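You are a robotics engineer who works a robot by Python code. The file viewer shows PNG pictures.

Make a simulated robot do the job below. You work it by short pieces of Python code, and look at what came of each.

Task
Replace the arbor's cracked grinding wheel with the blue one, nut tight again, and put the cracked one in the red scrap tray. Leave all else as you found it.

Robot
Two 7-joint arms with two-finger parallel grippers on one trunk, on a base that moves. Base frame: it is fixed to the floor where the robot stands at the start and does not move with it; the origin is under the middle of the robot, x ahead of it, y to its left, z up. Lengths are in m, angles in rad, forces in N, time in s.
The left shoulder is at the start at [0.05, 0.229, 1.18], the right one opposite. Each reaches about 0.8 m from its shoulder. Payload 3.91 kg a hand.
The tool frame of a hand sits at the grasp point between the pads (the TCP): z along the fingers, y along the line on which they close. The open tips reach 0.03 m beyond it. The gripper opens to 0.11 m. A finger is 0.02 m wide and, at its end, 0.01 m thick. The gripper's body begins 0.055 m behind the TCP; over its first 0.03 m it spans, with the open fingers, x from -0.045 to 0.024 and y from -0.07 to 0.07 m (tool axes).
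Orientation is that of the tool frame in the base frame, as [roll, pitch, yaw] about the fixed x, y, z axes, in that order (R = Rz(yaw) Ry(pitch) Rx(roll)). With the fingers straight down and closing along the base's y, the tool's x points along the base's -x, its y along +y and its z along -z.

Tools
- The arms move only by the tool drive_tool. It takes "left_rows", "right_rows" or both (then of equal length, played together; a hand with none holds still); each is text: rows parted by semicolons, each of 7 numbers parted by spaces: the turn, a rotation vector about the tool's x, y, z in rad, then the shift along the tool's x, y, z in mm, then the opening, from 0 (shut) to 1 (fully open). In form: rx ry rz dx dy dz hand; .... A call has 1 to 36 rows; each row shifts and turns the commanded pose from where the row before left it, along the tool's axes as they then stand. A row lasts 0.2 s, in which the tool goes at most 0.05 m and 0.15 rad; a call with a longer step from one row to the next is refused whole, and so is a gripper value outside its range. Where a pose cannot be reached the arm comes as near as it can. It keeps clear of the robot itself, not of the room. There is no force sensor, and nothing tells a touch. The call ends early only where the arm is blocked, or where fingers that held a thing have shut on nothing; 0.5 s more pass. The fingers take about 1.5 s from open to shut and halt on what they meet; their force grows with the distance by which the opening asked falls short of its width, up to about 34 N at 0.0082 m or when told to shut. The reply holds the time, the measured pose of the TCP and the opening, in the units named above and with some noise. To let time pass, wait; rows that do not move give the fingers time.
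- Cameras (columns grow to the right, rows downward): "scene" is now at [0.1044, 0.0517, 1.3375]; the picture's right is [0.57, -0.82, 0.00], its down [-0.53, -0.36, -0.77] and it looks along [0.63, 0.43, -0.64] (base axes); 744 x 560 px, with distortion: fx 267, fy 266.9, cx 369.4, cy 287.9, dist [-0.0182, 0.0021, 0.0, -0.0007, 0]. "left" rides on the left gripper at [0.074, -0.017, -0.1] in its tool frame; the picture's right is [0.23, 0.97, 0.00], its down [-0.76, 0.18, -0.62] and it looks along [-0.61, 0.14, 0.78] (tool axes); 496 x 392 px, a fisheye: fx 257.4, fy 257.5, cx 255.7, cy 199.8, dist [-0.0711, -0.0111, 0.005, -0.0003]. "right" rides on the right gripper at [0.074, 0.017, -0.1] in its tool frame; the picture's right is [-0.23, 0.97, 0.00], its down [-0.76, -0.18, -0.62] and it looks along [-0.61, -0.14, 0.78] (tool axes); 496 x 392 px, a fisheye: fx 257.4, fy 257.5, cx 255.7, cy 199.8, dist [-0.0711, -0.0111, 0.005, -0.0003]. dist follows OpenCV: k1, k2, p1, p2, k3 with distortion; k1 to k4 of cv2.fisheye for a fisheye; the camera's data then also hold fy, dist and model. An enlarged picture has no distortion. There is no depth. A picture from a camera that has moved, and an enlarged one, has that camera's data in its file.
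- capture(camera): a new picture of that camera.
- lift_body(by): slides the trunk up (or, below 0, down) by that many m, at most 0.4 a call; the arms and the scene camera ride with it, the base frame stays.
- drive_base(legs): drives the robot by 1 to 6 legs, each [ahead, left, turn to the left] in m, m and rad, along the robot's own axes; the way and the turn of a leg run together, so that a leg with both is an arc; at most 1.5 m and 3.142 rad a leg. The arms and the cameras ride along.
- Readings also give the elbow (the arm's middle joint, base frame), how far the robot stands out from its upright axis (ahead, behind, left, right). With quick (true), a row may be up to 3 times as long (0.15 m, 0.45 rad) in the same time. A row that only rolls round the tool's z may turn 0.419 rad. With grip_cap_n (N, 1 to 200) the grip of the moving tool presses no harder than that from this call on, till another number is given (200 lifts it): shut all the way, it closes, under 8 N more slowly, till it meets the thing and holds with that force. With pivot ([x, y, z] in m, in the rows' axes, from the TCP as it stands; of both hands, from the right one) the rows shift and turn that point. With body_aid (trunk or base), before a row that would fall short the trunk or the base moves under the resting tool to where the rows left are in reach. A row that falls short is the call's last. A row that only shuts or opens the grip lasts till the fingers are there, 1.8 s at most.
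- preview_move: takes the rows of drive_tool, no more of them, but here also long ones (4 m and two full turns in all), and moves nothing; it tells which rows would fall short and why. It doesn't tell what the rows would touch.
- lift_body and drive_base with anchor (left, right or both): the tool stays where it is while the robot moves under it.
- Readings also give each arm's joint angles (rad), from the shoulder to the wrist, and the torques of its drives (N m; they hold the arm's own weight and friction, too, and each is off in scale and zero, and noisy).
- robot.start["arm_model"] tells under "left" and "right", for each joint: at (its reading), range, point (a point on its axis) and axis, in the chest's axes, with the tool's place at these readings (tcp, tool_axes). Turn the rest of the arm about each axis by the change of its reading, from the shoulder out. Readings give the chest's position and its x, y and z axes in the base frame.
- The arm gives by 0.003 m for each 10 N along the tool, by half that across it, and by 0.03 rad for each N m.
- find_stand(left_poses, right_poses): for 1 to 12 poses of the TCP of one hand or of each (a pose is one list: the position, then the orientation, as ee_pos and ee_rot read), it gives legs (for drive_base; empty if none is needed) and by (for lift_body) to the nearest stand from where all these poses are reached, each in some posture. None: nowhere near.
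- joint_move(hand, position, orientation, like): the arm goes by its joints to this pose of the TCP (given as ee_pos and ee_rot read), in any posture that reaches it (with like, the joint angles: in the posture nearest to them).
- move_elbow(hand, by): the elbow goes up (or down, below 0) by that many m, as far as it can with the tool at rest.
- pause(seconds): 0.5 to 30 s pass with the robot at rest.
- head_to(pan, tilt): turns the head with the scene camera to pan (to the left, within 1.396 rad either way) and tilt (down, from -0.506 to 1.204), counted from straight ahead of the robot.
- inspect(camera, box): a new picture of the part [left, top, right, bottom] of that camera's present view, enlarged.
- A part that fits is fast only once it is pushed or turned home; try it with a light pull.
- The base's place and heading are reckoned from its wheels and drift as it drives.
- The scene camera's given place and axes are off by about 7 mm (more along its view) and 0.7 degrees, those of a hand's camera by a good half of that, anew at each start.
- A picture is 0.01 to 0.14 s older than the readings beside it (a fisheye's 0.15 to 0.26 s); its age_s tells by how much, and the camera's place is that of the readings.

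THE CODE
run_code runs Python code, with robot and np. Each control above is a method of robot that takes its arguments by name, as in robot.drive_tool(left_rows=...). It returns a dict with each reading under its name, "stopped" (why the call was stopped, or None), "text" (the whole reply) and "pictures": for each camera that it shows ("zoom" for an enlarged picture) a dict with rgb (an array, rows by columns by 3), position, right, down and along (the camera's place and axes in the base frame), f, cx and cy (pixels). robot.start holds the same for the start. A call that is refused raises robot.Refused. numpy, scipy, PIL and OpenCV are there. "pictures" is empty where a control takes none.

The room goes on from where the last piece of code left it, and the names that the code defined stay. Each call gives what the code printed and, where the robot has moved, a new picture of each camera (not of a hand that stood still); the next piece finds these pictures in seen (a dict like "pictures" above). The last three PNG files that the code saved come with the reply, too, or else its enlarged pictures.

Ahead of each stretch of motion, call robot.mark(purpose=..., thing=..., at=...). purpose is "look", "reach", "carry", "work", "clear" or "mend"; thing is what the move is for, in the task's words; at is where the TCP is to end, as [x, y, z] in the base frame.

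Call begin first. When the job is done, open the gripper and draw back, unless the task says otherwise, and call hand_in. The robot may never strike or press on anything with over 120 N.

Request:
begin()

```text
The code runs in /workdir/runs/start0.
time_s: 0.0
left_ee_pos: [0.3322, 0.3687, 1.1358]
left_ee_rot: [3.141, 0.0, -3.14]
left_finger_gap: 0.11
left_joint angles: [-0.007, 1.951, 0.293, 2.066, 2.039, -1.623, 0.567]
left_joint torques: [5.59, 8.53, 5.02, -2.45, 0.05, -0.01, 0.01]
left_elbow: [0.0733, 0.5145, 1.3026]
right_ee_pos: [0.3456, 0.0665, 1.1805]
right_ee_rot: [3.14, 0.0, -3.14]
right_finger_gap: 0.1102
right_joint angles: [1.852, 0.028, -1.253, 1.576, -1.274, 1.881, -1.501]
right_joint torques: [12.96, 1.71, 4.4, -2.22, 0.0, 0.12, 0.08]
right_elbow: [0.3468, -0.2197, 1.2724]
trunk travel left (down, up): [-0.4, 0.103]
robot x, y, heading: [0.001, -0.0007, 0.0]
stands out: [0.409, 0.295, 0.587, 0.295]
chest position: [0.0002, -0.0011, 1.1807]
chest axes: [[1.0, 0.0, 0.0], [0.0, 1.0, 0.0], [0.0, 0.0, 1.0]]
head pan, tilt: [0.604, 0.698]
at 0 s; pictures: scene, right, left
```

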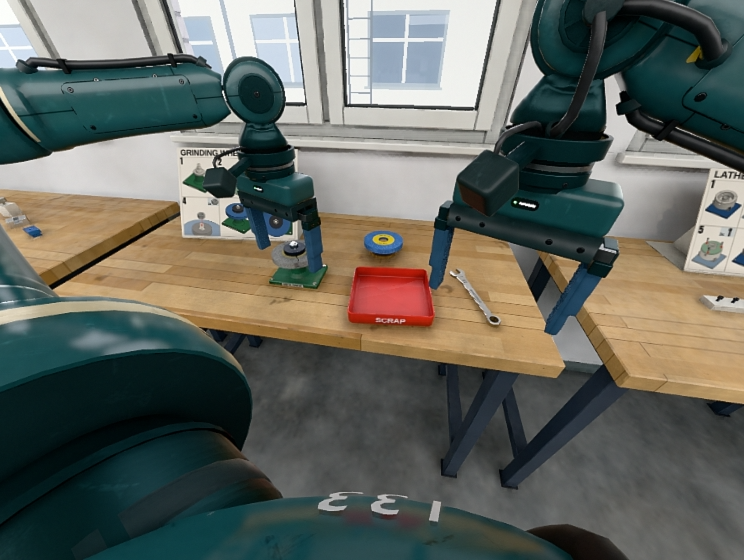

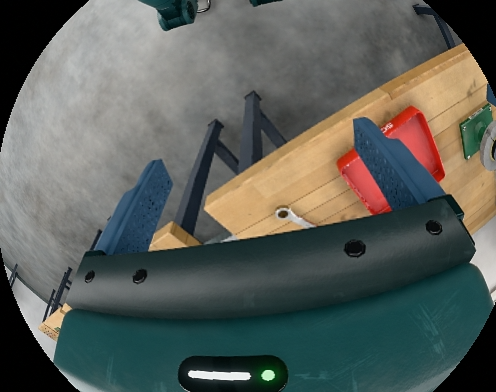

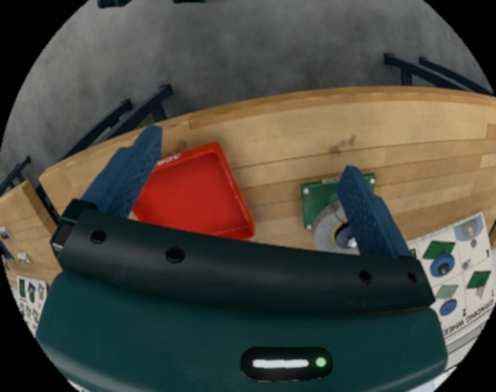

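```python
import numpy as np, json
from PIL import Image
print(robot.start.keys())
print(json.dumps(robot.start["arm_model"], default=lambda o: np.asarray(o).tolist()))
for k,p in robot.start["pictures"].items():
    print(k,{a:(b if a!='rgb' else b.shape) for a,b in p.items()})
r1=robot.inspect(camera="scene", box=[170,135,310,245])
r2=robot.inspect(camera="scene", box=[255,215,355,295])
r3=robot.inspect(camera="scene", box=[340,215,520,345])
print(r1['text'])
```

```text
dict_keys(['stopped', 'text', 'time_s', 'left_ee_pos', 'left_ee_rot', 'left_finger_gap', 'left_joint angles', 'left_joint torques', 'left_elbow', 'right_ee_pos', 'right_ee_rot', 'right_finger_gap', 'right_joint angles', 'right_joint torques', 'right_elbow', 'trunk travel left (down, up)', 'robot x, y, heading', 'stands out', 'chest position', 'chest axes', 'head pan, tilt', 'pictures', 'arm_model'])
{"left": {"at": [-0.0075, 1.95093, 0.29287, 2.0663, 2.03854, -1.62368, 0.56741], "range": [[-1.15192, 2.96706], [-0.40143, 2.56563], [-2.56563, 2.56563], [0.03491, 2.51327], [-2.86234, 2.86234], [-2.00713, 2.00713], [-3.00197, 3.00197]], "point": [[0.05, 0.1646, 0.0], [0.05, 0.229, 0.0], [0.0503, 0.3154, 0.0345], [0.0701, 0.5147, 0.1202], [0.1601, 0.4786, 0.1343], [0.3321, 0.3693, 0.1452], [0.3321, 0.3693, 0.0902]], "axis": [[0.0, -1.0, 0.0], [1.0, 0.0, -0.0076], [-0.0028, -0.9286, -0.371], [0.282, 0.3552, -0.8913], [-0.8427, 0.5357, -0.0531], [-0.5364, -0.8439, -0.0001], [-0.0003, 0.0, 1.0]], "slides": [false, false, false, false, false, false, false], "tcp": [0.3321, 0.3693, -0.0448], "tool_axes": [[-1.0, -0.0012, -0.0003], [-0.0012, 1.0, 0.0], [0.0003, 0.0, -1.0]]}, "right": {"at": [1.85145, 0.0281, -1.2535, 1.57533, -1.27409, 1.88112, -1.50151], "range": [[-1.15192, 2.96706], [-0.40143, 2.56563], [-2.56563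, 2.56563], [0.03491, 2.51327], [-2.86234, 2.86234], [-2.00713, 2.00713], [-3.00197, 3.00197]], "point": [[0.05, -0.1646, 0.0], [0.05, -0.229, 0.0], [0.1393, -0.2316, 0.0258], [0.3465, -0.2187, 0.092], [0.3595, -0.128, 0.1269], [0.3462, 0.0658, 0.1893], [0.3462, 0.0658, 0.1343]], "axis": [[0.0, -1.0, 0.0], [0.277, 0.0, -0.9609], [0.9605, -0.028, 0.2769], [-0.2716, -0.3119, 0.9105], [-0.0652, 0.9498, 0.3059], [-0.9976, -0.0685, 0.0001], [-0.0001, 0.0006, -1.0]], "slides": [false, false, false, false, false, false, false], "tcp": [0.3461, 0.0659, -0.0007], "tool_axes": [[-1.0, 0.0008, 0.0001], [0.0008, 1.0, 0.0006], [-0.0001, 0.0006, -1.0]]}}
scene {'position': array([0.1044, 0.0517, 1.3375]), 'right': array([ 0.5673, -0.8235,  0.    ]), 'down': array([-0.5298, -0.365 , -0.7655]), 'along': array([ 0.6304,  0.4343, -0.6434]), 'f': 267.0, 'cx': 369.4, 'cy': 287.9, 'fy': 266.9, 'dist': array([-0.0182,  0.0021,  0.    , -0.0007,  0.    ]), 'model': 'radial', 'age_s': 0.043, 'rgb': (560, 744, 3)}
right {'position': array([0.2724, 0.0837, 1.28  ]), 'right': array([ 2.271e-01,  9.739e-01, -9.000e-04]), 'down': array([ 0.7621, -0.1771,  0.6227]), 'along': array([ 0.6062, -0.1421, -0.7825]), 'f': 257.4, 'cx': 255.7, 'cy': 199.8, 'fy': 257.5, 'dist': array([-0.0711, -0.0111,  0.005 , -0.0003]), 'model': 'fisheye', 'age_s': 0.202, 'rgb': (392, 496, 3)}
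left {'position': array([0.2583, 0.3524, 1.2353]), 'right': array([-0.2286,  0.9736, -0.0013]), 'down': array([0.7612, 0.1795, 0.6231]), 'along': array([ 0.6069,  0.1414, -0.7821]), 'f': 257.4, 'cx': 255.7, 'cy': 199.8, 'fy': 257.5, 'dist': array([-0.0711, -0.0111,  0.005 , -0.0003]), 'model': 'fisheye', 'age_s': 0.248, 'rgb': (392, 496, 3)}
5.03 times; it has an f, cx and cy of its own
at 0 s; pictures: 002_zoom.png, 003_zoom.png, 004_zoom.png
```

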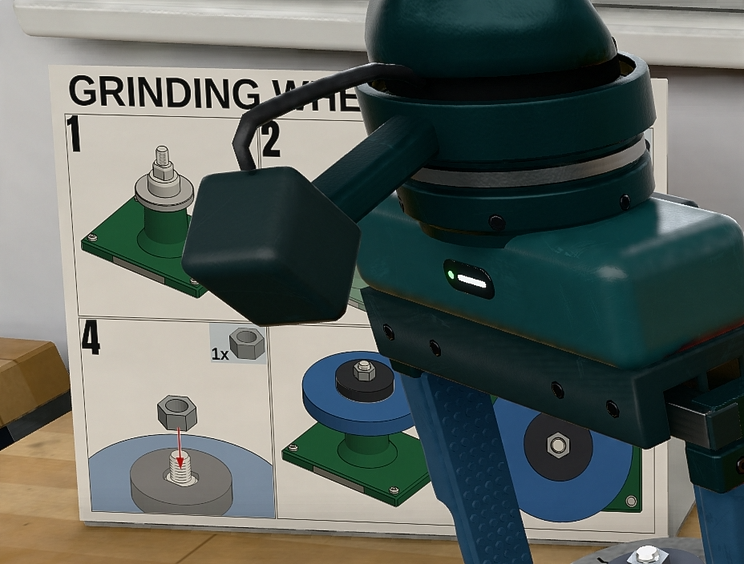

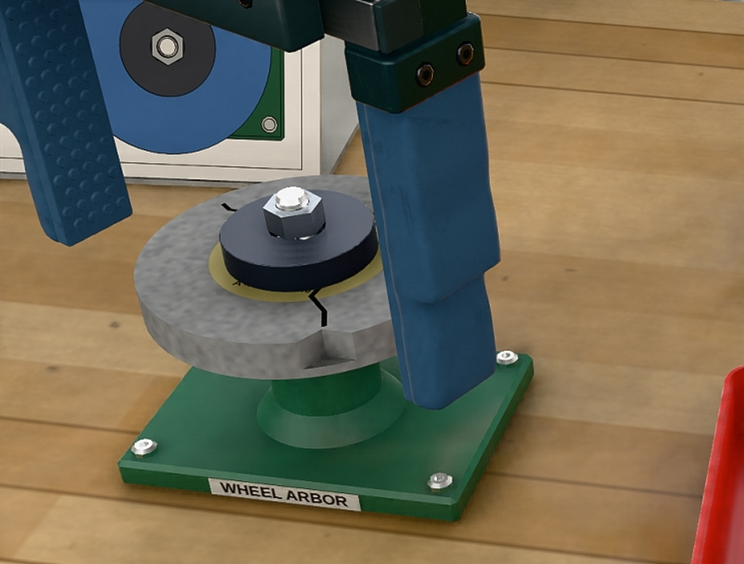

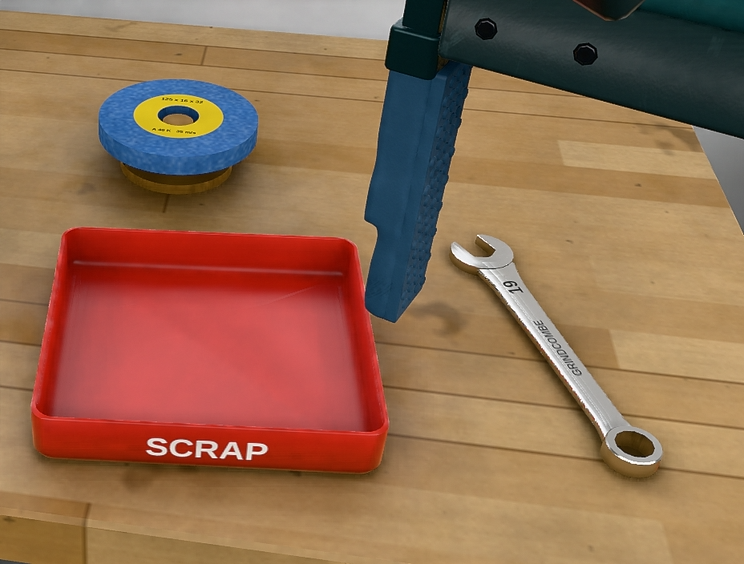

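```python
Z={}
Z['poster']=r1['pictures']['zoom'];Z['arbor']=r2['pictures']['zoom'];Z['tray']=r3['pictures']['zoom']
def info(p): return {a:(b if a!='rgb' else b.shape) for a,b in p.items()}
for k in Z: print(k,info(Z[k]))
Z['blue']=robot.inspect(camera="scene", box=[355,222,415,267])['pictures']['zoom']
Z['lposter']=robot.inspect(camera="left", box=[390,200,496,350])['pictures']['zoom']
Z['larbor']=robot.inspect(camera="left", box=[285,160,405,260])['pictures']['zoom']
for k in ['blue','lposter','larbor']: print(k,info(Z[k]))
```

```text
poster {'position': array([0.1044, 0.0517, 1.3375]), 'right': array([ 0.5673, -0.8235,  0.    ]), 'down': array([-0.5298, -0.365 , -0.7655]), 'along': array([ 0.6304,  0.4343, -0.6434]), 'f': 1343.7, 'cx': 1029.8, 'cy': 780.5, 'age_s': 0.043, 'rgb': (564, 744, 3)}
arbor {'position': array([0.1044, 0.0517, 1.3375]), 'right': array([ 0.5673, -0.8235,  0.    ]), 'down': array([-0.5298, -0.365 , -0.7655]), 'along': array([ 0.6304,  0.4343, -0.6434]), 'f': 1875.2, 'cx': 825.6, 'cy': 514.0, 'age_s': 0.043, 'rgb': (564, 744, 3)}
tray {'position': array([0.1044, 0.0517, 1.3375]), 'right': array([ 0.5673, -0.8235,  0.    ]), 'down': array([-0.5298, -0.365 , -0.7655]), 'along': array([ 0.6304,  0.4343, -0.6434]), 'f': 1095.9, 'cx': 120.6, 'cy': 314.8, 'age_s': 0.043, 'rgb': (564, 744, 3)}
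blue {'position': array([0.1044, 0.0517, 1.3375]), 'right': array([ 0.5673, -0.8235,  0.    ]), 'down': array([-0.5298, -0.365 , -0.7655]), 'along': array([ 0.6304,  0.4343, -0.6434]), 'f': 3306.4, 'cx': 178.3, 'cy': 820.3, 'age_s': 0.043, 'rgb': (564, 744, 3)}
lposter {'position': array([0.2583, 0.3524, 1.2353]), 'right': array([-0.2286,  0.9736, -0.0013]), 'down': array([0.7612, 0.1795, 0.6231]), 'along': array([ 0.6069,  0.1414, -0.7821]), 'f': 231.4, 'cx': -0.4, 'cy': -0.4, 'age_s': 0.248, 'rgb': (496, 496, 3)}
larbor {'position': array([0.2583, 0.3524, 1.2353]), 'right': array([-0.2286,  0.9736, -0.0013]), 'down': array([0.7612, 0.1795, 0.6231]), 'along': array([ 0.6069,  0.1414, -0.7821]), 'f': 849.0, 'cx': -97.3, 'cy': 206.1, 'age_s': 0.248, 'rgb': (496, 496, 3)}
at 0 s; pictures: 005_zoom.png, 006_zoom.png, 007_zoom.png
```

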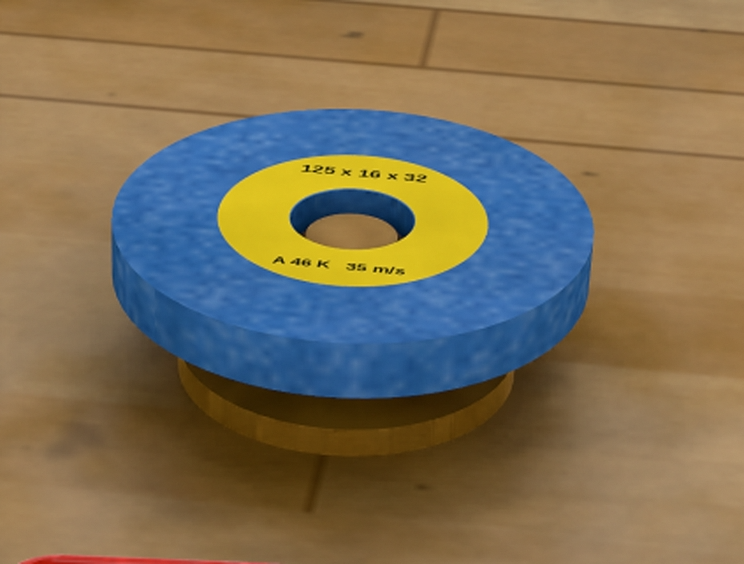

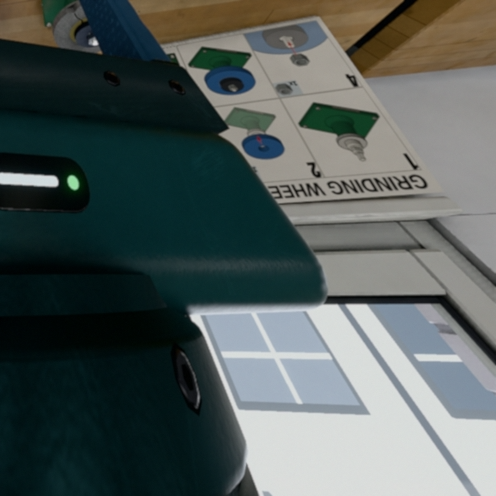

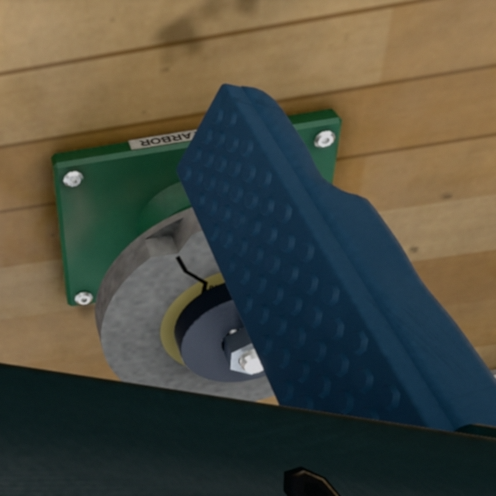

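```python
import cv2
from scipy.spatial.transform import Rotation as Rot
from scipy.optimize import least_squares
np.set_printoptions(precision=4,suppress=True,linewidth=150)
def camR(p): return np.array([p['right'],p['down'],p['along']]).T
def ray(p,u,v):
    fy=p.get('fy',p['f'])
    K=np.array([[p['f'],0,p['cx']],[0,fy,p['cy']],[0,0,1.]])
    pt=np.array([[[u,v]]],float)
    if p.get('model')=='fisheye': x=cv2.fisheye.undistortPoints(pt,K,np.array(p['dist'],float))[0,0]
    elif p.get('model')=='radial': x=cv2.undistortPoints(pt,K,np.array(p['dist'],float))[0,0]
    else: x=np.array([(u-p['cx'])/p['f'],(v-p['cy'])/fy])
    d=camR(p)@np.array([x[0],x[1],1.]); return np.array(p['position'],float),d/np.linalg.norm(d)
def proj(p,X):
    X=np.atleast_2d(np.array(X,float)); c=(X-p['position'])@camR(p)
    fy=p.get('fy',p['f'])
    K=np.array([[p['f'],0,p['cx']],[0,fy,p['cy']],[0,0,1.]])
    if p.get('model')=='fisheye': return cv2.fisheye.projectPoints(c[None],np.zeros(3),np.zeros(3),K,np.array(p['dist'],float))[0][0]
    if p.get('model')=='radial': return cv2.projectPoints(c,np.zeros(3),np.zeros(3),K,np.array(p['dist'],float))[0][:,0]
    return np.c_[p['f']*c[:,0]/c[:,2]+p['cx'],fy*c[:,1]/c[:,2]+p['cy']]
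def onz(p,u,v,z):
    o,d=ray(p,u,v); return o+d*(z-o[2])/d[2]
def tri(obs):
    A=np.zeros((3,3));b=np.zeros(3);rs=[ray(*o) for o in obs]
    for o,d in rs:
        M=np.eye(3)-np.outer(d,d);A+=M;b+=M@o
    X=np.linalg.solve(A,b)
    return X,[round(float(np.linalg.norm(np.cross(X-o,d))),4) for o,d in rs]
for a,b in [((144,446),(324,139)),((440,480),(72,179)),((507,357),(84,298)),((290,194),(250,363))]:
    print(tri([(Z['arbor'],*a),(Z['larbor'],*b)]))
Z['rw']=robot.inspect(camera="right", box=[190,150,340,250])['pictures']['zoom']
Z['rarbor']=robot.inspect(camera="right", box=[400,80,496,180])['pictures']['zoom']
Z['wr']=robot.inspect(camera="scene", box=[430,260,520,335])['pictures']['zoom']
```

```text
(array([0.4484, 0.6252, 0.8644]), [0.0031, 0.0031])
(array([0.4941, 0.5006, 0.8754]), [0.0044, 0.0044])
(array([0.5739, 0.5374, 0.8749]), [0.0055, 0.0055])
(array([0.5089, 0.5758, 0.9728]), [0.0048, 0.0048])
at 0 s; pictures: 008_zoom.png, 009_zoom.png, 010_zoom.png
```

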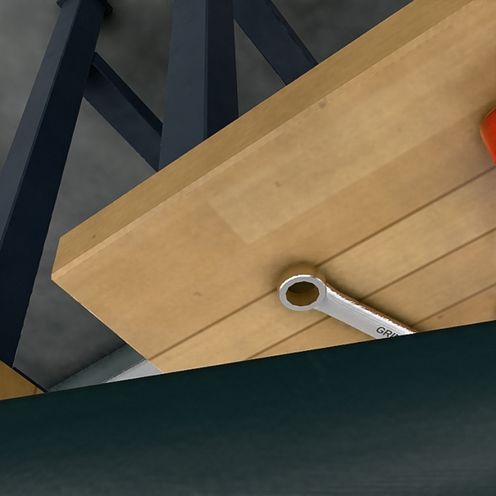

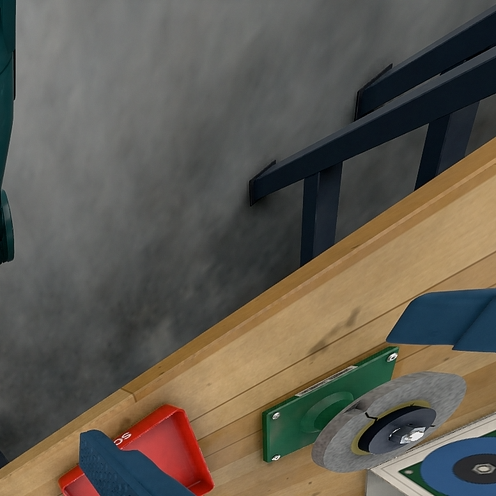

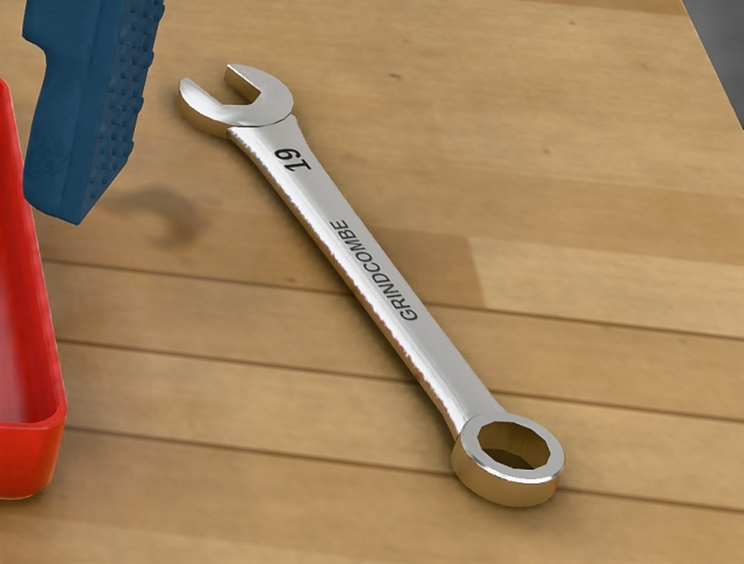

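```python
for a,b,c in [((144,446),(324,139),(393,356)),((440,480),(72,179),(277,416)),((507,357),(84,298),(277,458)),((290,194),(250,363),(417,435))]:
    print(tri([(Z['arbor'],*a),(Z['larbor'],*b),(Z['rarbor'],*c)]), tri([(Z['larbor'],*b),(Z['rarbor'],*c)]))
print('ring',tri([(Z['wr'],513,445),(Z['rw'],302,293)]))
S=robot.start['pictures']['scene']
print('corner',tri([(S,563,367),(Z['rw'],52,276)]))
zt=0.855
for n,uv in dict(corner=(563,367),edge1=(361,335),edge2=(200,312),edge3=(55,290),back_r=(510,247),back_l=(180,213),backm=(400,221),posterL=(183,238),posterR=(297,239)).items():
    print(n,onz(S,*uv,zt))
print('ring',onz(Z['wr'],513,445,zt+0.011),'open',onz(Z['wr'],225,88,zt+0.008))
print('tray',[onz(Z['tray'],*uv,zt+0.035) for uv in [(30,417),(390,433),(355,238),(64,227)]])
print('tray bot',[onz(Z['tray'],*uv,zt) for uv in [(45,457),(370,472)]])
# blue wheel top ellipse
def fitcircle(p,pts,z):
    P=np.array([onz(p,u,v,z)[:2] for u,v in pts])
    A=np.c_[2*P,np.ones(len(P))];s=np.linalg.lstsq(A,(P**2).sum(1),rcond=None)[0]
    r=np.sqrt(s[2]+s[0]**2+s[1]**2); return s[:2],r,np.std(np.linalg.norm(P-s[:2],axis=1))
for z in [0.88,0.9,0.92,0.94]:
    print(z,fitcircle(Z['blue'],[(112,218),(345,109),(594,232),(360,342),(200,305),(520,312),(200,132),(500,138)],z), fitcircle(Z['arbor'],[(135,268),(170,212),(240,184),(320,175),(170,316),(260,343),(380,325)],z+0.04))
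```

```text
(array([0.4264, 0.5947, 0.9011]), [0.009, 0.0054, 0.0062]) (array([0.422 , 0.5851, 0.9166]), [0.002, 0.002])
(array([0.478 , 0.4892, 0.8987]), [0.0093, 0.0047, 0.0066]) (array([0.4731, 0.4847, 0.9125]), [0.0011, 0.0011])
(array([0.5537, 0.5236, 0.8988]), [0.0103, 0.0046, 0.0069]) (array([0.5479, 0.5192, 0.9117]), [0.0002, 0.0002])
(array([0.4848, 0.5518, 0.9979]), [0.0091, 0.0046, 0.0052]) (array([0.4816, 0.5482, 1.0065]), [0.0007, 0.0007])
ring (array([0.6693, 0.0557, 0.8401]), [0.0004, 0.0004])
corner (array([ 0.5971, -0.1054,  0.8563]), [0.0033, 0.0033])
corner [ 0.5952 -0.1029  0.855 ]
edge1 [0.426 0.297 0.855]
edge2 [0.2534 0.6788 0.855 ]
edge3 [0.0635 1.1067 0.855 ]
back_r [1.0345 0.1014 0.855 ]
back_l [0.528  1.3261 0.855 ]
backm [0.9904 0.513  0.855 ]
posterL [0.4246 1.098  0.855 ]
posterR [0.6547 0.7471 0.855 ]
ring [0.6402 0.0552 0.866 ] open [0.7777 0.2027 0.863 ]
tray [array([0.4388, 0.3449, 0.89  ]), array([0.5437, 0.1704, 0.89  ]), array([0.703, 0.267, 0.89 ]), array([0.5992, 0.4408, 0.89  ])]
tray bot [array([0.4438, 0.34  , 0.855 ]), array([0.5423, 0.1763, 0.855 ])]
0.88 (array([0.7913, 0.4666]), np.float64(0.06405228644579246), np.float64(0.0013697733964688876)) (array([0.5292, 0.6091]), np.float64(0.06643468263969678), np.float64(0.002449116583637981))
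0.9 (array([0.7613, 0.4484]), np.float64(0.06125218649187722), np.float64(0.0013098925922516856)) (array([0.5089, 0.5824]), np.float64(0.06325218287252748), np.float64(0.002331793633523604))
0.92 (array([0.7312, 0.4303]), np.float64(0.05845208653796681), np.float64(0.0012500117880344696)) (array([0.4885, 0.5557]), np.float64(0.06006968310535418), np.float64(0.0022144706834091553))
0.94 (array([0.7012, 0.4122]), np.float64(0.05565198658405472), np.float64(0.0011901309838172566)) (array([0.4682, 0.529 ]), np.float64(0.05688718333818695), np.float64(0.0020971477332948174))
at 0 s; pictures: none, as the robot has not moved
```

```python
AM=robot.start['arm_model']
def fk(side,q,full=False):
    m=AM[side];T=np.eye(4);pts=[]
    for i in range(7):
        a=np.array(m['axis'][i],float);a/=np.linalg.norm(a);p=np.array(m['point'][i],float)
        pts.append((T@np.r_[p,1])[:3])
        R=Rot.from_rotvec(a*(q[i]-m['at'][i])).as_matrix();E=np.eye(4);E[:3,:3]=R;E[:3,3]=p-R@p;T=T@E
    M=np.eye(4);M[:3,:3]=np.array(m['tool_axes']).T;M[:3,3]=m['tcp']
    return (T@M,np.array(pts)) if full else T@M
for s in ['left','right']:
    T,pts=fk(s,np.zeros(7),True);print(s,T,pts)
Z['p1']=robot.inspect(camera="scene", box=[178,155,222,198])['pictures']['zoom']
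Z['p4']=robot.inspect(camera="scene", box=[180,195,224,238])['pictures']['zoom']
Z['rring']=robot.inspect(camera="right", box=[265,195,305,235])['pictures']['zoom']
Z['rbase']=robot.inspect(camera="right", box=[110,0,310,100])['pictures']['zoom']
def save(name,*ims,h=None):
    ims=[i['rgb'] if isinstance(i,dict) else i for i in ims]
    H=h or max(i.shape[0] for i in ims)
    ims=[cv2.resize(i,(int(i.shape[1]*H/i.shape[0]),H)) if h else np.pad(i,((0,H-i.shape[0]),(0,0),(0,0))) for i in ims]
    Image.fromarray(np.hstack(ims).astype(np.uint8)).save(name)
save('a.png',Z['p1'],Z['p4']);save('b.png',Z['rring'],Z['rbase'])
print([onz(Z['wr'],*uv,0.866) for uv in [(477,437),(551,455),(500,420),(530,470)]])
print(fitcircle(Z['wr'],[(477,437),(551,455),(500,420),(530,470),(486,455),(540,436)],0.866))
print([onz(Z['wr'],*uv,0.863) for uv in [(187,77),(222,104),(228,64),(261,93)]])
```

```text
left [[-1.     -0.0001 -0.0002  0.05  ]
 [-0.0001  1.      0.      0.229 ]
 [ 0.0002  0.     -1.     -0.8   ]
 [ 0.      0.      0.      1.    ]] [[ 0.05    0.1646  0.    ]
 [ 0.05    0.229   0.    ]
 [ 0.05    0.229  -0.093 ]
 [ 0.07    0.229  -0.31  ]
 [ 0.05    0.229  -0.4059]
 [ 0.05    0.229  -0.61  ]
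 [ 0.05    0.229  -0.665 ]]
right [[-1.      0.0001 -0.      0.0499]
 [ 0.0001  1.      0.0001 -0.2288]
 [ 0.      0.0001 -1.     -0.8   ]
 [ 0.      0.      0.      1.    ]] [[ 0.05   -0.1646  0.    ]
 [ 0.05   -0.229   0.    ]
 [ 0.0501 -0.229  -0.093 ]
 [ 0.07   -0.2289 -0.31  ]
 [ 0.05   -0.2289 -0.4059]
 [ 0.05   -0.2289 -0.61  ]
 [ 0.05   -0.2289 -0.665 ]]
[array([0.6372, 0.0658, 0.866 ]), array([0.6426, 0.044 , 0.866 ]), array([0.6492, 0.0618, 0.866 ]), array([0.6321, 0.0478, 0.866 ])]
(array([0.6402, 0.0551]), np.float64(0.011095324684743543), np.float64(0.0001818375090161663))
[array([0.7762, 0.2179, 0.863 ]), array([0.7669, 0.1998, 0.863 ]), array([0.7941, 0.2076, 0.863 ]), array([0.7826, 0.1897, 0.863 ])]
at 0 s; pictures: a.png, b.png
```

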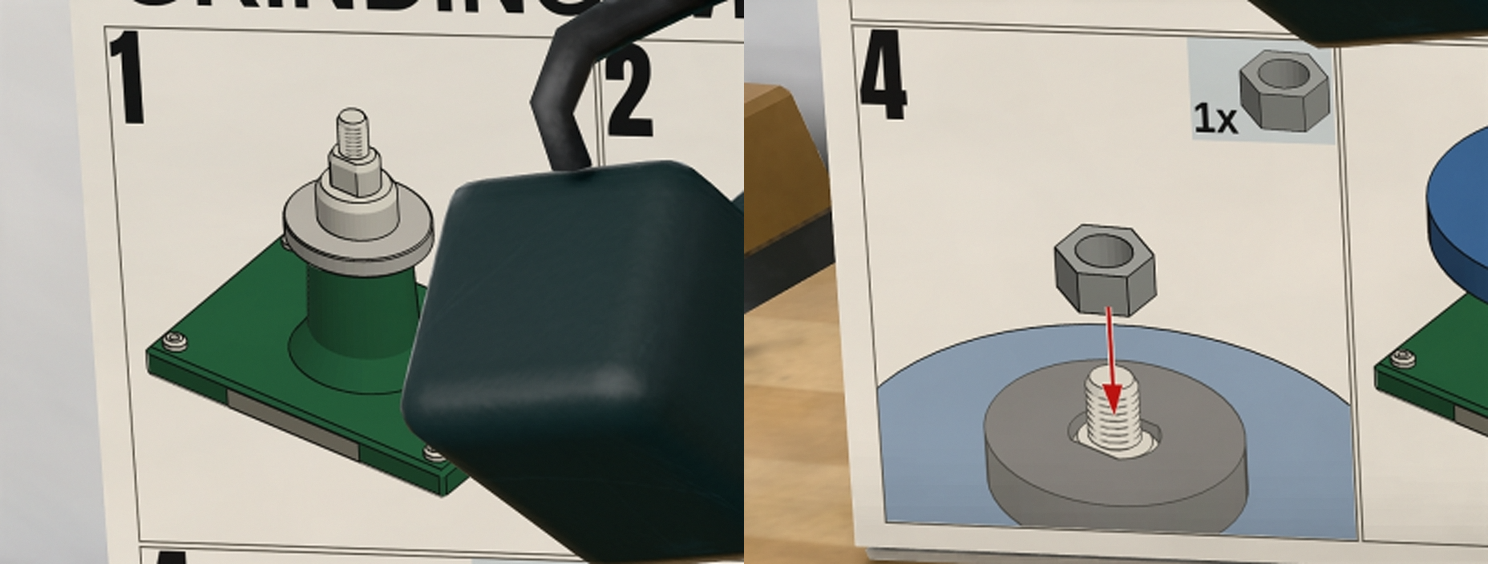

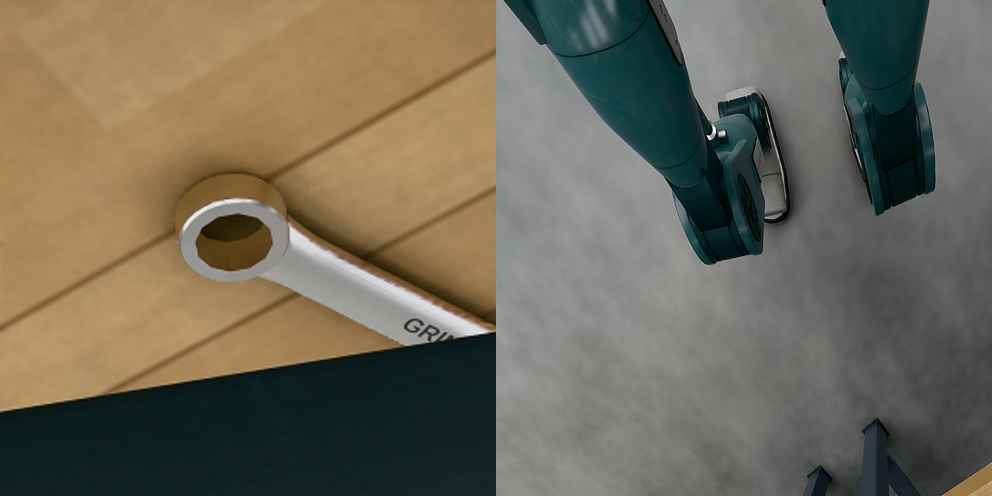

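```python
hb=0.414
def uw(P): return np.array([P[0]*np.cos(hb)+P[1]*np.sin(hb),-P[0]*np.sin(hb)+P[1]*np.cos(hb)])
for uv in [(447,475),(510,487),(443,372),(255,344),(228,380)]: print('foot',uw(onz(S,*uv,0)))
L0=robot.start['pictures']['left'];R0=robot.start['pictures']['right']
for uv in [(167,88),(388,58)]: print('footL',uw(onz(L0,*uv,0)))
print('knee',[onz(Z['rbase'],220,262,z) for z in (0.35,0.45,0.55)])
def Rz(a): return Rot.from_euler('z',a).as_matrix()
RD=np.diag([-1.,1,-1])
def down(h): return Rz(h)@RD     # fingers down, tool -x points along heading h
def side_R(h,camleft=True):     # fingers horizontal along heading h, closing vertically
    z=np.array([np.cos(h),np.sin(h),0]);x=np.array([-np.sin(h),np.cos(h),0])*(1 if camleft else -1)
    return np.c_[x,np.cross(z,x),z]
def ik(side,p,R,q0,w=0.01):
    rg=np.array(AM[side]['range'])
    def f(q):
        T=fk(side,q);return np.r_[(T[:3,3]-p)*5,Rot.from_matrix(T[:3,:3]@R.T).as_rotvec(),w*(q-q0)]
    s=least_squares(f,np.clip(q0,rg[:,0]+1e-3,rg[:,1]-1e-3),bounds=(rg[:,0],rg[:,1]))
    return s.x,np.linalg.norm(s.fun[:6])
C=np.array([0,0,1.18])
ql=np.array(AM['left']['at']);qr=np.array(AM['right']['at'])
for n,s,p,R in [('wr','right',(0.39,-0.335,0.885),down(0.4)),('w45','right',(0.32,0.07,0.99),down(0.78)),('w110','right',(0.476,0.035,0.99),down(1.9)),('blue','right',(0.623,-0.083,0.91),down(0)),('blue2','right',(0.585,-0.055,0.91),down(1.3)),('tray','right',(0.376,-0.14,0.89),down(0)),
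   ('nut','left',(0.425,0.176,0.99),down(0)),('rimL','left',(0.392,0.209,0.935),side_R(-0.78,True)),('rimR','left',(0.392,0.209,0.935),side_R(-0.78,False)),('hoL','left',(0.36,0.0,1.0),side_R(-1.2,True)),('hoR','left',(0.36,0.0,1.0),side_R(-1.2,False))]:
    q,e=ik(s,np.array(p)-C,R,ql if s=='left' else qr);print(n,q,round(e,4),'elbow',fk(s,q,True)[1][3]+C)
```

```text
foot [ 0.522  -0.2548]
foot [ 0.5254 -0.5122]
foot [ 1.0289 -0.2455]
foot [1.01   0.9037]
foot [0.7522 0.9249]
footL [ 0.5544 -0.2716]
footL [0.5469 0.8829]
knee [array([ 0.1593, -0.2066,  0.35  ]), array([ 0.1714, -0.1754,  0.45  ]), array([ 0.1836, -0.1442,  0.55  ])]
wr [ 1.3739  1.2484 -1.6906  1.967  -1.7512  1.314  -2.7957] 0.0003 elbow [ 0.1643 -0.5167  1.1548]
w45 [ 1.5485  0.0605 -1.5516  1.8335 -1.5876  1.5939 -2.149 ] 0.0001 elbow [ 0.3605 -0.2278  1.1735]
w110 [ 2.239  -0.0827 -2.3916  1.8596 -1.5714  0.5669 -3.002 ] 0.5015 elbow [ 0.3006 -0.1898  1.3593]
blue [ 1.4393  0.033  -1.5959  0.57   -1.6174  1.444  -2.5999] 0.0006 elbow [ 0.3577 -0.2192  1.1388]
blue2 [ 1.761   0.1786 -2.1713  1.3906 -1.5715  0.9795 -3.002 ] 0.3881 elbow [ 0.3545 -0.2678  1.2272]
tray [ 1.3659  0.7387 -1.6774  2.0437 -1.8193  1.4249 -1.8102] 0.0002 elbow [ 0.2871 -0.423   1.1286]
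nut [-0.9197  2.5656  0.7385  1.9366  1.9861 -1.0197  1.011 ] 0.0002 elbow [0.2716 0.3865 1.3302]
rimL [-0.3166  1.0992 -0.346   2.0929  0.3707  0.3192 -1.1554] 0.0004 elbow [0.0222 0.502  1.0345]
rimR [-0.4206  0.5424  0.0882  2.0926  1.9927 -0.5906  0.1314] 0.0002 elbow [-0.0398  0.3905  0.9303]
hoL [-1.1519  2.5656  0.4819  2.3017  1.8468  0.8463 -1.9592] 0.1786 elbow [0.2993 0.3901 1.2715]
hoR [ 0.6532  0.8869 -1.2622  2.226   2.1758  0.0534  0.2679] 0.0015 elbow [0.1829 0.4572 1.0164]
at 0 s; pictures: none, as the robot has not moved
```

```python
robot.mark(purpose="reach",thing="wrench",at=[0.67,0.09,0.88])
r=robot.drive_base(legs=[[0.223,0.263,0.414]])
print(r['text'])
r=robot.head_to(pan=0.0,tilt=0.85)
print(r['text']); last=r
```

```text
time_s: 3.0
left_ee_pos: [0.3093, 0.7689, 1.1358]
left_ee_rot: [-3.141, 0.001, -2.715]
left_finger_gap: 0.11
left_joint angles: [-0.007, 1.951, 0.293, 2.066, 2.039, -1.623, 0.567]
left_joint torques: [5.12, 8.91, 5.13, -2.36, -0.01, 0.0, 0.03]
left_elbow: [0.0103, 0.7939, 1.2992]
right_ee_pos: [0.4489, 0.4998, 1.1801]
right_ee_rot: [3.141, 0.0, -2.715]
right_finger_gap: 0.1102
right_joint angles: [1.852, 0.028, -1.253, 1.574, -1.274, 1.881, -1.501]
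right_joint torques: [13.14, 1.73, 4.93, -1.82, 0.01, 0.08, -0.01]
right_elbow: [0.5695, 0.2402, 1.2715]
trunk travel left (down, up): [-0.4, 0.103]
robot x, y, heading: [0.1599, 0.2962, 0.427]
stands out: [0.409, 0.295, 0.587, 0.295]
chest position: [0.1604, 0.2975, 1.1803]
chest axes: [[0.9101, 0.4144, 0.0001], [-0.4144, 0.9101, 0.0003], [0.0, -0.0003, 1.0]]
head pan, tilt: [0.604, 0.698]
time_s: 4.4
left_ee_pos: [0.3097, 0.77, 1.1366]
left_ee_rot: [3.141, 0.0, -2.712]
left_finger_gap: 0.11
left_joint angles: [-0.007, 1.951, 0.293, 2.066, 2.039, -1.623, 0.567]
left_joint torques: [5.48, 8.38, 4.94, -2.4, 0.04, -0.01, -0.03]
left_elbow: [0.0103, 0.7939, 1.2992]
right_ee_pos: [0.4483, 0.4994, 1.1792]
right_ee_rot: [3.141, 0.0, -2.715]
right_finger_gap: 0.1102
right_joint angles: [1.852, 0.028, -1.253, 1.576, -1.274, 1.881, -1.501]
right_joint torques: [12.9, 1.82, 4.65, -1.84, -0.04, 0.13, -0.02]
right_elbow: [0.5695, 0.2402, 1.2715]
trunk travel left (down, up): [-0.4, 0.103]
robot x, y, heading: [0.1601, 0.2965, 0.427]
stands out: [0.409, 0.295, 0.587, 0.295]
chest position: [0.1616, 0.2973, 1.1793]
chest axes: [[0.91, 0.4145, 0.0], [-0.4145, 0.91, 0.0], [0.0, 0.0, 1.0]]
head pan, tilt: [0.002, 0.852]
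at 4 s; pictures: scene, right, left
```

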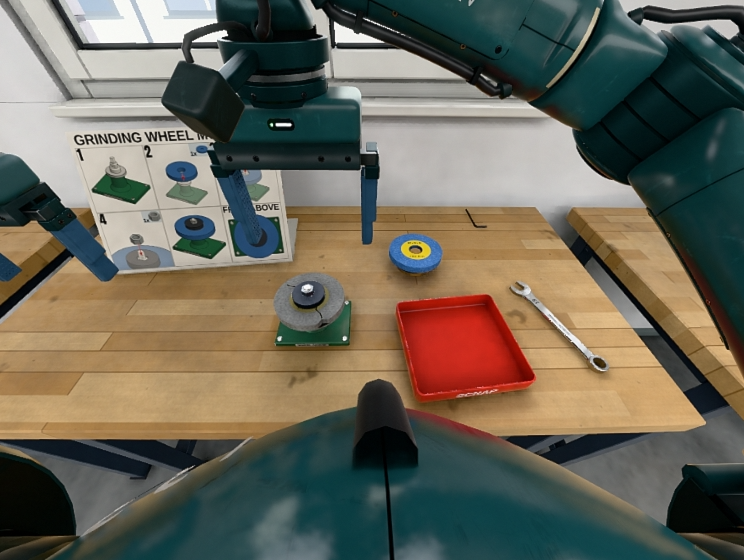

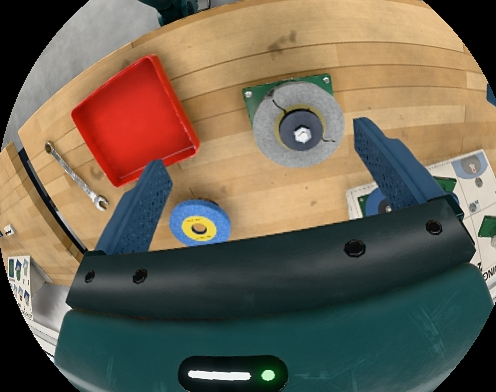

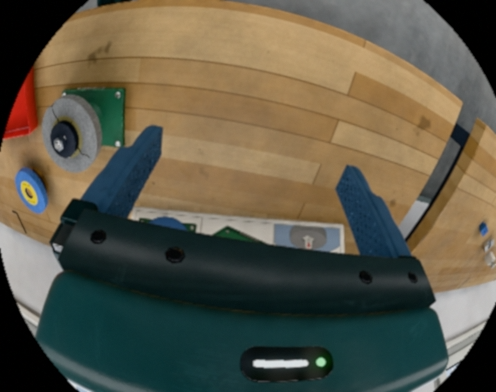

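```python
A={k:seen[k] for k in seen}
def zoom(cam,u,v,w,h=None):
    h=h or (w*0.758 if cam=='scene' else w)
    W,H=(744,560) if cam=='scene' else (496,392)
    b=[int(max(0,round(u-w/2))),int(max(0,round(v-h/2))),int(min(W,round(u+w/2))),int(min(H,round(v+h/2)))]
    return robot.inspect(camera=cam,box=b)['pictures']['zoom']
A['s_arb']=zoom('scene',312,308,110)
A['r_arb']=zoom('right',294,120,110)
A['l_arb']=zoom('left',84,130,100)
c=robot.capture(camera='right');print(c.keys(),c['text'])
for p in [A['right'],A['r_arb'],c['pictures']['right'],A['scene'],A['s_arb']]: print(info(p))
```

```text
dict_keys(['stopped', 'text', 'taken', 'pictures']) taken
{'position': array([0.3756, 0.4863, 1.279 ]), 'right': array([-0.1958,  0.9807,  0.0011]), 'down': array([0.7672, 0.1525, 0.623 ]), 'along': array([ 0.6108,  0.1228, -0.7822]), 'f': 257.4, 'cx': 255.7, 'cy': 199.8, 'fy': 257.5, 'dist': array([-0.0711, -0.0111,  0.005 , -0.0003]), 'model': 'fisheye', 'age_s': 0.228, 'rgb': (392, 496, 3)}
{'position': array([0.3756, 0.4863, 1.279 ]), 'right': array([-0.1958,  0.9807,  0.0011]), 'down': array([0.7672, 0.1525, 0.623 ]), 'along': array([ 0.6108,  0.1228, -0.7822]), 'f': 920.4, 'cx': 79.2, 'cy': 584.9, 'age_s': 0.228, 'rgb': (496, 496, 3)}
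{'position': array([0.3756, 0.4863, 1.279 ]), 'right': array([-0.1958,  0.9807,  0.0011]), 'down': array([0.7672, 0.1525, 0.623 ]), 'along': array([ 0.6108,  0.1228, -0.7822]), 'f': 257.4, 'cx': 255.7, 'cy': 199.8, 'fy': 257.5, 'dist': array([-0.0711, -0.0111,  0.005 , -0.0003]), 'model': 'fisheye', 'age_s': 0.228, 'rgb': (392, 496, 3)}
{'position': array([0.2637, 0.3433, 1.3242]), 'right': array([ 0.416 , -0.9094,  0.    ]), 'down': array([-0.6839, -0.3128, -0.6592]), 'along': array([ 0.5994,  0.2742, -0.752 ]), 'f': 267.0, 'cx': 369.4, 'cy': 287.9, 'fy': 266.9, 'dist': array([-0.0182,  0.0021,  0.    , -0.0007,  0.    ]), 'model': 'radial', 'age_s': 0.036, 'rgb': (560, 744, 3)}
{'position': array([0.2637, 0.3433, 1.3242]), 'right': array([ 0.416 , -0.9094,  0.    ]), 'down': array([-0.6839, -0.3128, -0.6592]), 'along': array([ 0.5994,  0.2742, -0.752 ]), 'f': 1786.2, 'cx': 757.0, 'cy': 147.0, 'age_s': 0.036, 'rgb': (564, 744, 3)}
at 4 s; pictures: 018_zoom.png, 019_zoom.png, 020_zoom.png
```

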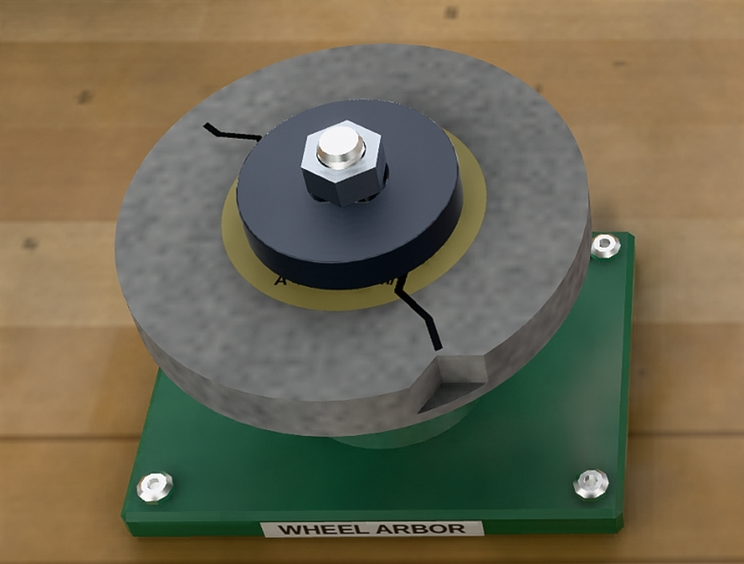

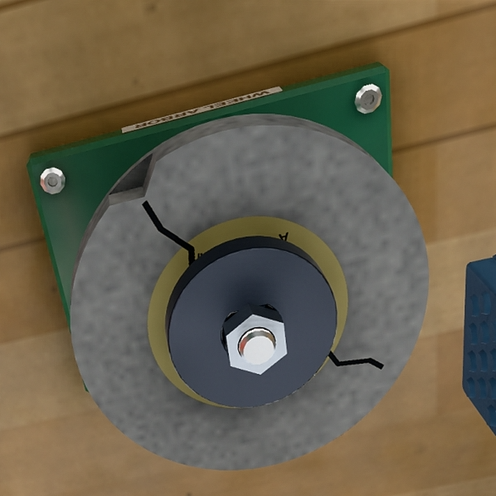

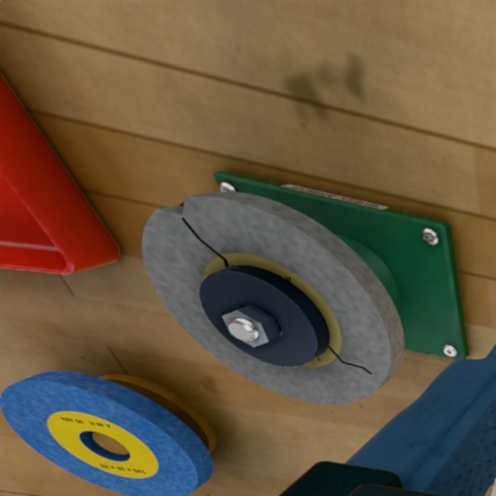

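```python
A['r_f1']=zoom('right',150,180,60);A['r_f2']=zoom('right',372,140,60)
A['l_f1']=zoom('left',140,148,60);A['l_f2']=zoom('left',358,187,60)
A['s_f1']=zoom('scene',368,225,70);A['s_f2']=zoom('scene',252,225,70);A['s_f3']=zoom('scene',100,262,70)
def grid(p,step=50,scale=1.0):
    im=(p['rgb'] if isinstance(p,dict) else p).copy()
    if scale!=1: im=cv2.resize(im,None,fx=scale,fy=scale,interpolation=cv2.INTER_CUBIC)
    return im
save('a.png',A['r_f1'],A['r_f2']);save('b.png',A['l_f1'],A['l_f2']);save('c.png',A['s_f1'],A['s_f2'])
def pose(r,s): return np.array(r[s+'_ee_pos'],float),Rot.from_euler('xyz',r[s+'_ee_rot']).as_matrix()
for k,s,sg in [('r_f1','right',-1),('r_f2','right',1),('l_f1','left',-1),('l_f2','left',1),('s_f1','right',-1),('s_f2','right',1)]:
    p,R=pose(last,s)
    print(k,proj(A[k],[p+R@np.array([x,sg*y,0.03]) for y in (0.055,0.065) for x in (0.01,-0.01)]).round(1).tolist())
```

```text
r_f1 [[366.7, 164.9], [459.8, 336.1], [267.1, 186.4], [366.9, 354.5]]
r_f2 [[26.0, 212.2], [26.3, 394.9], [135.3, 188.6], [126.4, 375.1]]
l_f1 [[451.1, 186.3], [452.1, 370.4], [339.2, 162.8], [349.7, 350.7]]
l_f2 [[140.8, 137.1], [46.9, 310.3], [242.8, 158.5], [142.2, 328.6]]
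s_f1 [[284.2, 418.7], [289.3, 298.8], [384.1, 418.9], [384.6, 299.0]]
s_f2 [[399.9, 417.7], [454.1, 298.9], [300.9, 417.5], [359.6, 298.7]]
at 4 s; pictures: a.png, b.png, c.png
```

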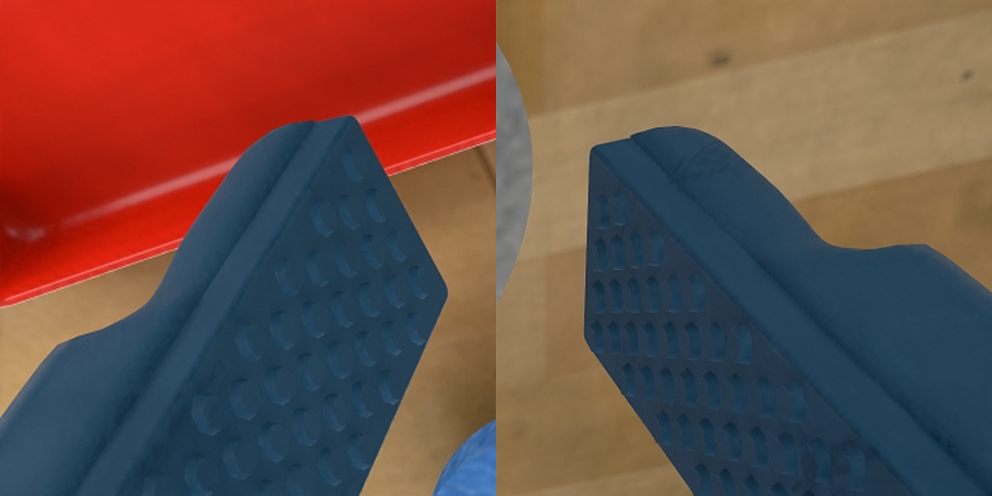

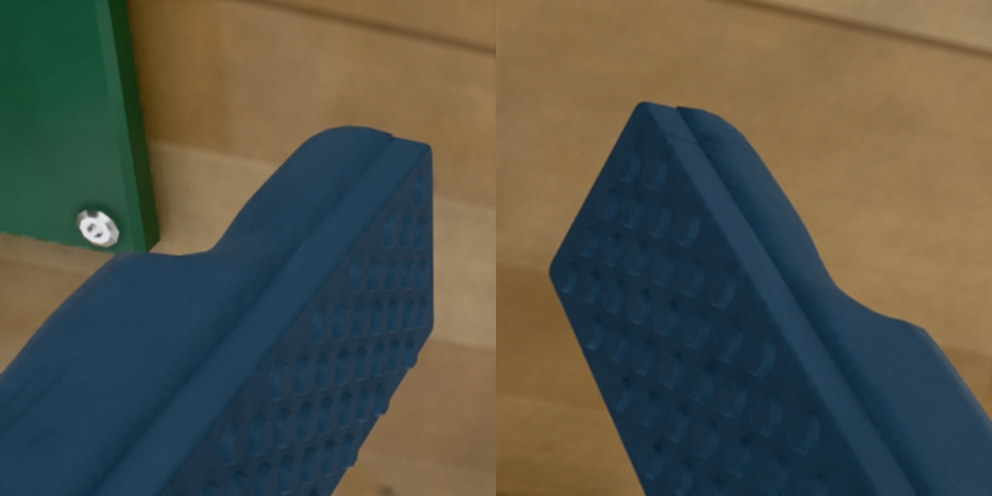

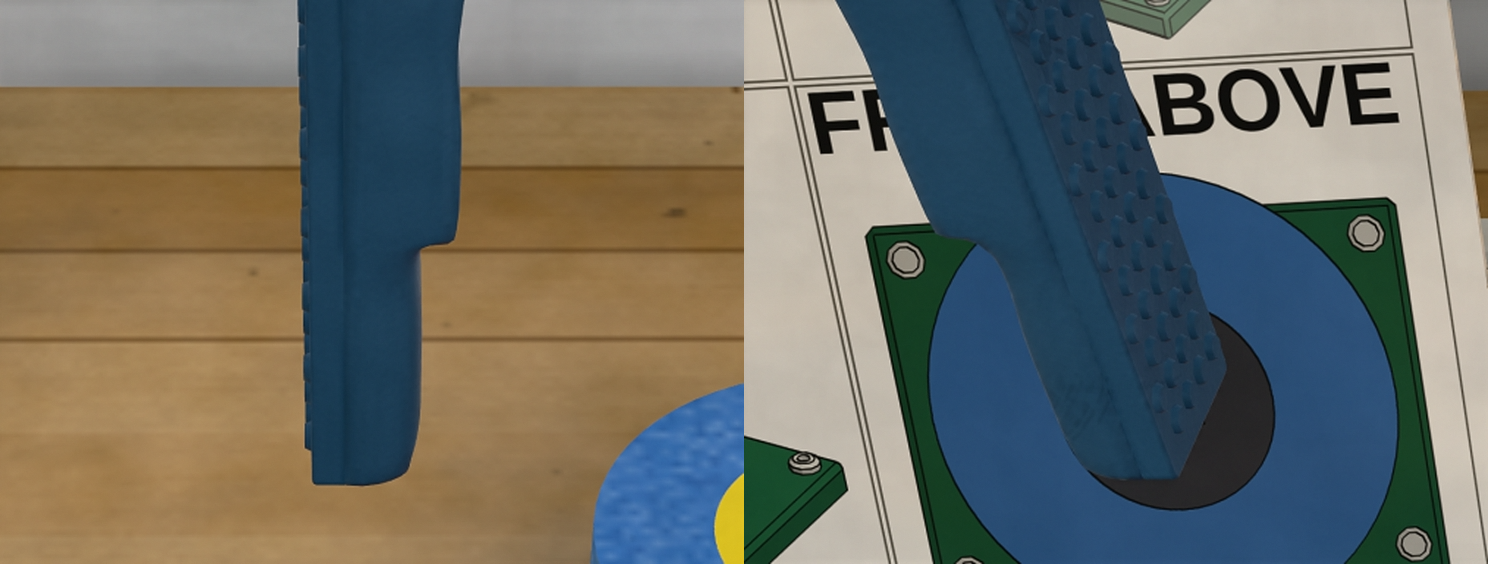

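```python
import time
H0=0.427;O0=np.array([0.160,0.2965,0]);RW=Rz(H0)
def toW(P): return (np.array(P,float)-O0)@RW
def toB(P): return (RW@np.array(P,float)+O0)
def poseW(r,s):
    p,R=pose(r,s);return toW(p),RW.T@R
CAL={c:np.zeros(6) for c in ('scene','left','right')}
VD={}
def tag(p,cam,vid):
    p=dict(p);p['cam']=cam;p['vid']=(vid,cam);p['P0']=toW(p['position']);p['R0']=RW.T@camR(p)
    U,_,Vt=np.linalg.svd(p['R0']);p['R0']=U@Vt;return p
def cpose(p,cal=None,vd=None):
    c=(cal or CAL)[p['cam']];d=(VD if vd is None else vd).get(p['vid'],np.zeros(6))
    R=p['R0']@Rot.from_rotvec(c[:3]).as_matrix();P=p['P0']+p['R0']@c[3:]
    return P+d[3:],Rot.from_rotvec(d[:3]).as_matrix()@R
def cw(p):
    P,R=cpose(p);q=dict(p);q['position']=P;q['right'],q['down'],q['along']=R.T;return q
def cray(p,u,v):
    q=dict(p);q['right'],q['down'],q['along']=np.eye(3);return ray(q,u,v)[1]
VID='A'
def zm(cam,u,v,w,h=None): return tag(zoom(cam,u,v,w,h),cam,VID)
def full(cam): return tag(robot.capture(camera=cam)['pictures'][cam],cam,VID)
def zat(cam,X,w):
    u,v=proj(cw(full(cam)),X)[0];return zm(cam,u,v,w)
for k in list(A):
    A[k]=tag(A[k],{'s':'scene','r':'right','l':'left'}[k[0]],'A')
t=time.time()
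A['s_blue']=zm('scene',416,256,80);A['r_blue']=zm('right',200,222,80);A['l_blue']=zm('left',36,195,70)
A['s_wr']=zm('scene',560,325,140);A['r_wr']=zm('right',72,170,100)
A['s_tray']=zm('scene',465,348,160);A['r_tray']=zm('right',136,120,150)
print(time.time()-t)
save('a.png',A['s_blue'],A['r_blue'],A['l_blue']);save('b.png',A['s_wr'],A['r_wr']);save('c.png',A['s_tray'],A['r_tray'])
```

```text
11.724511623382568
at 4 s; pictures: a.png, b.png, c.png
```

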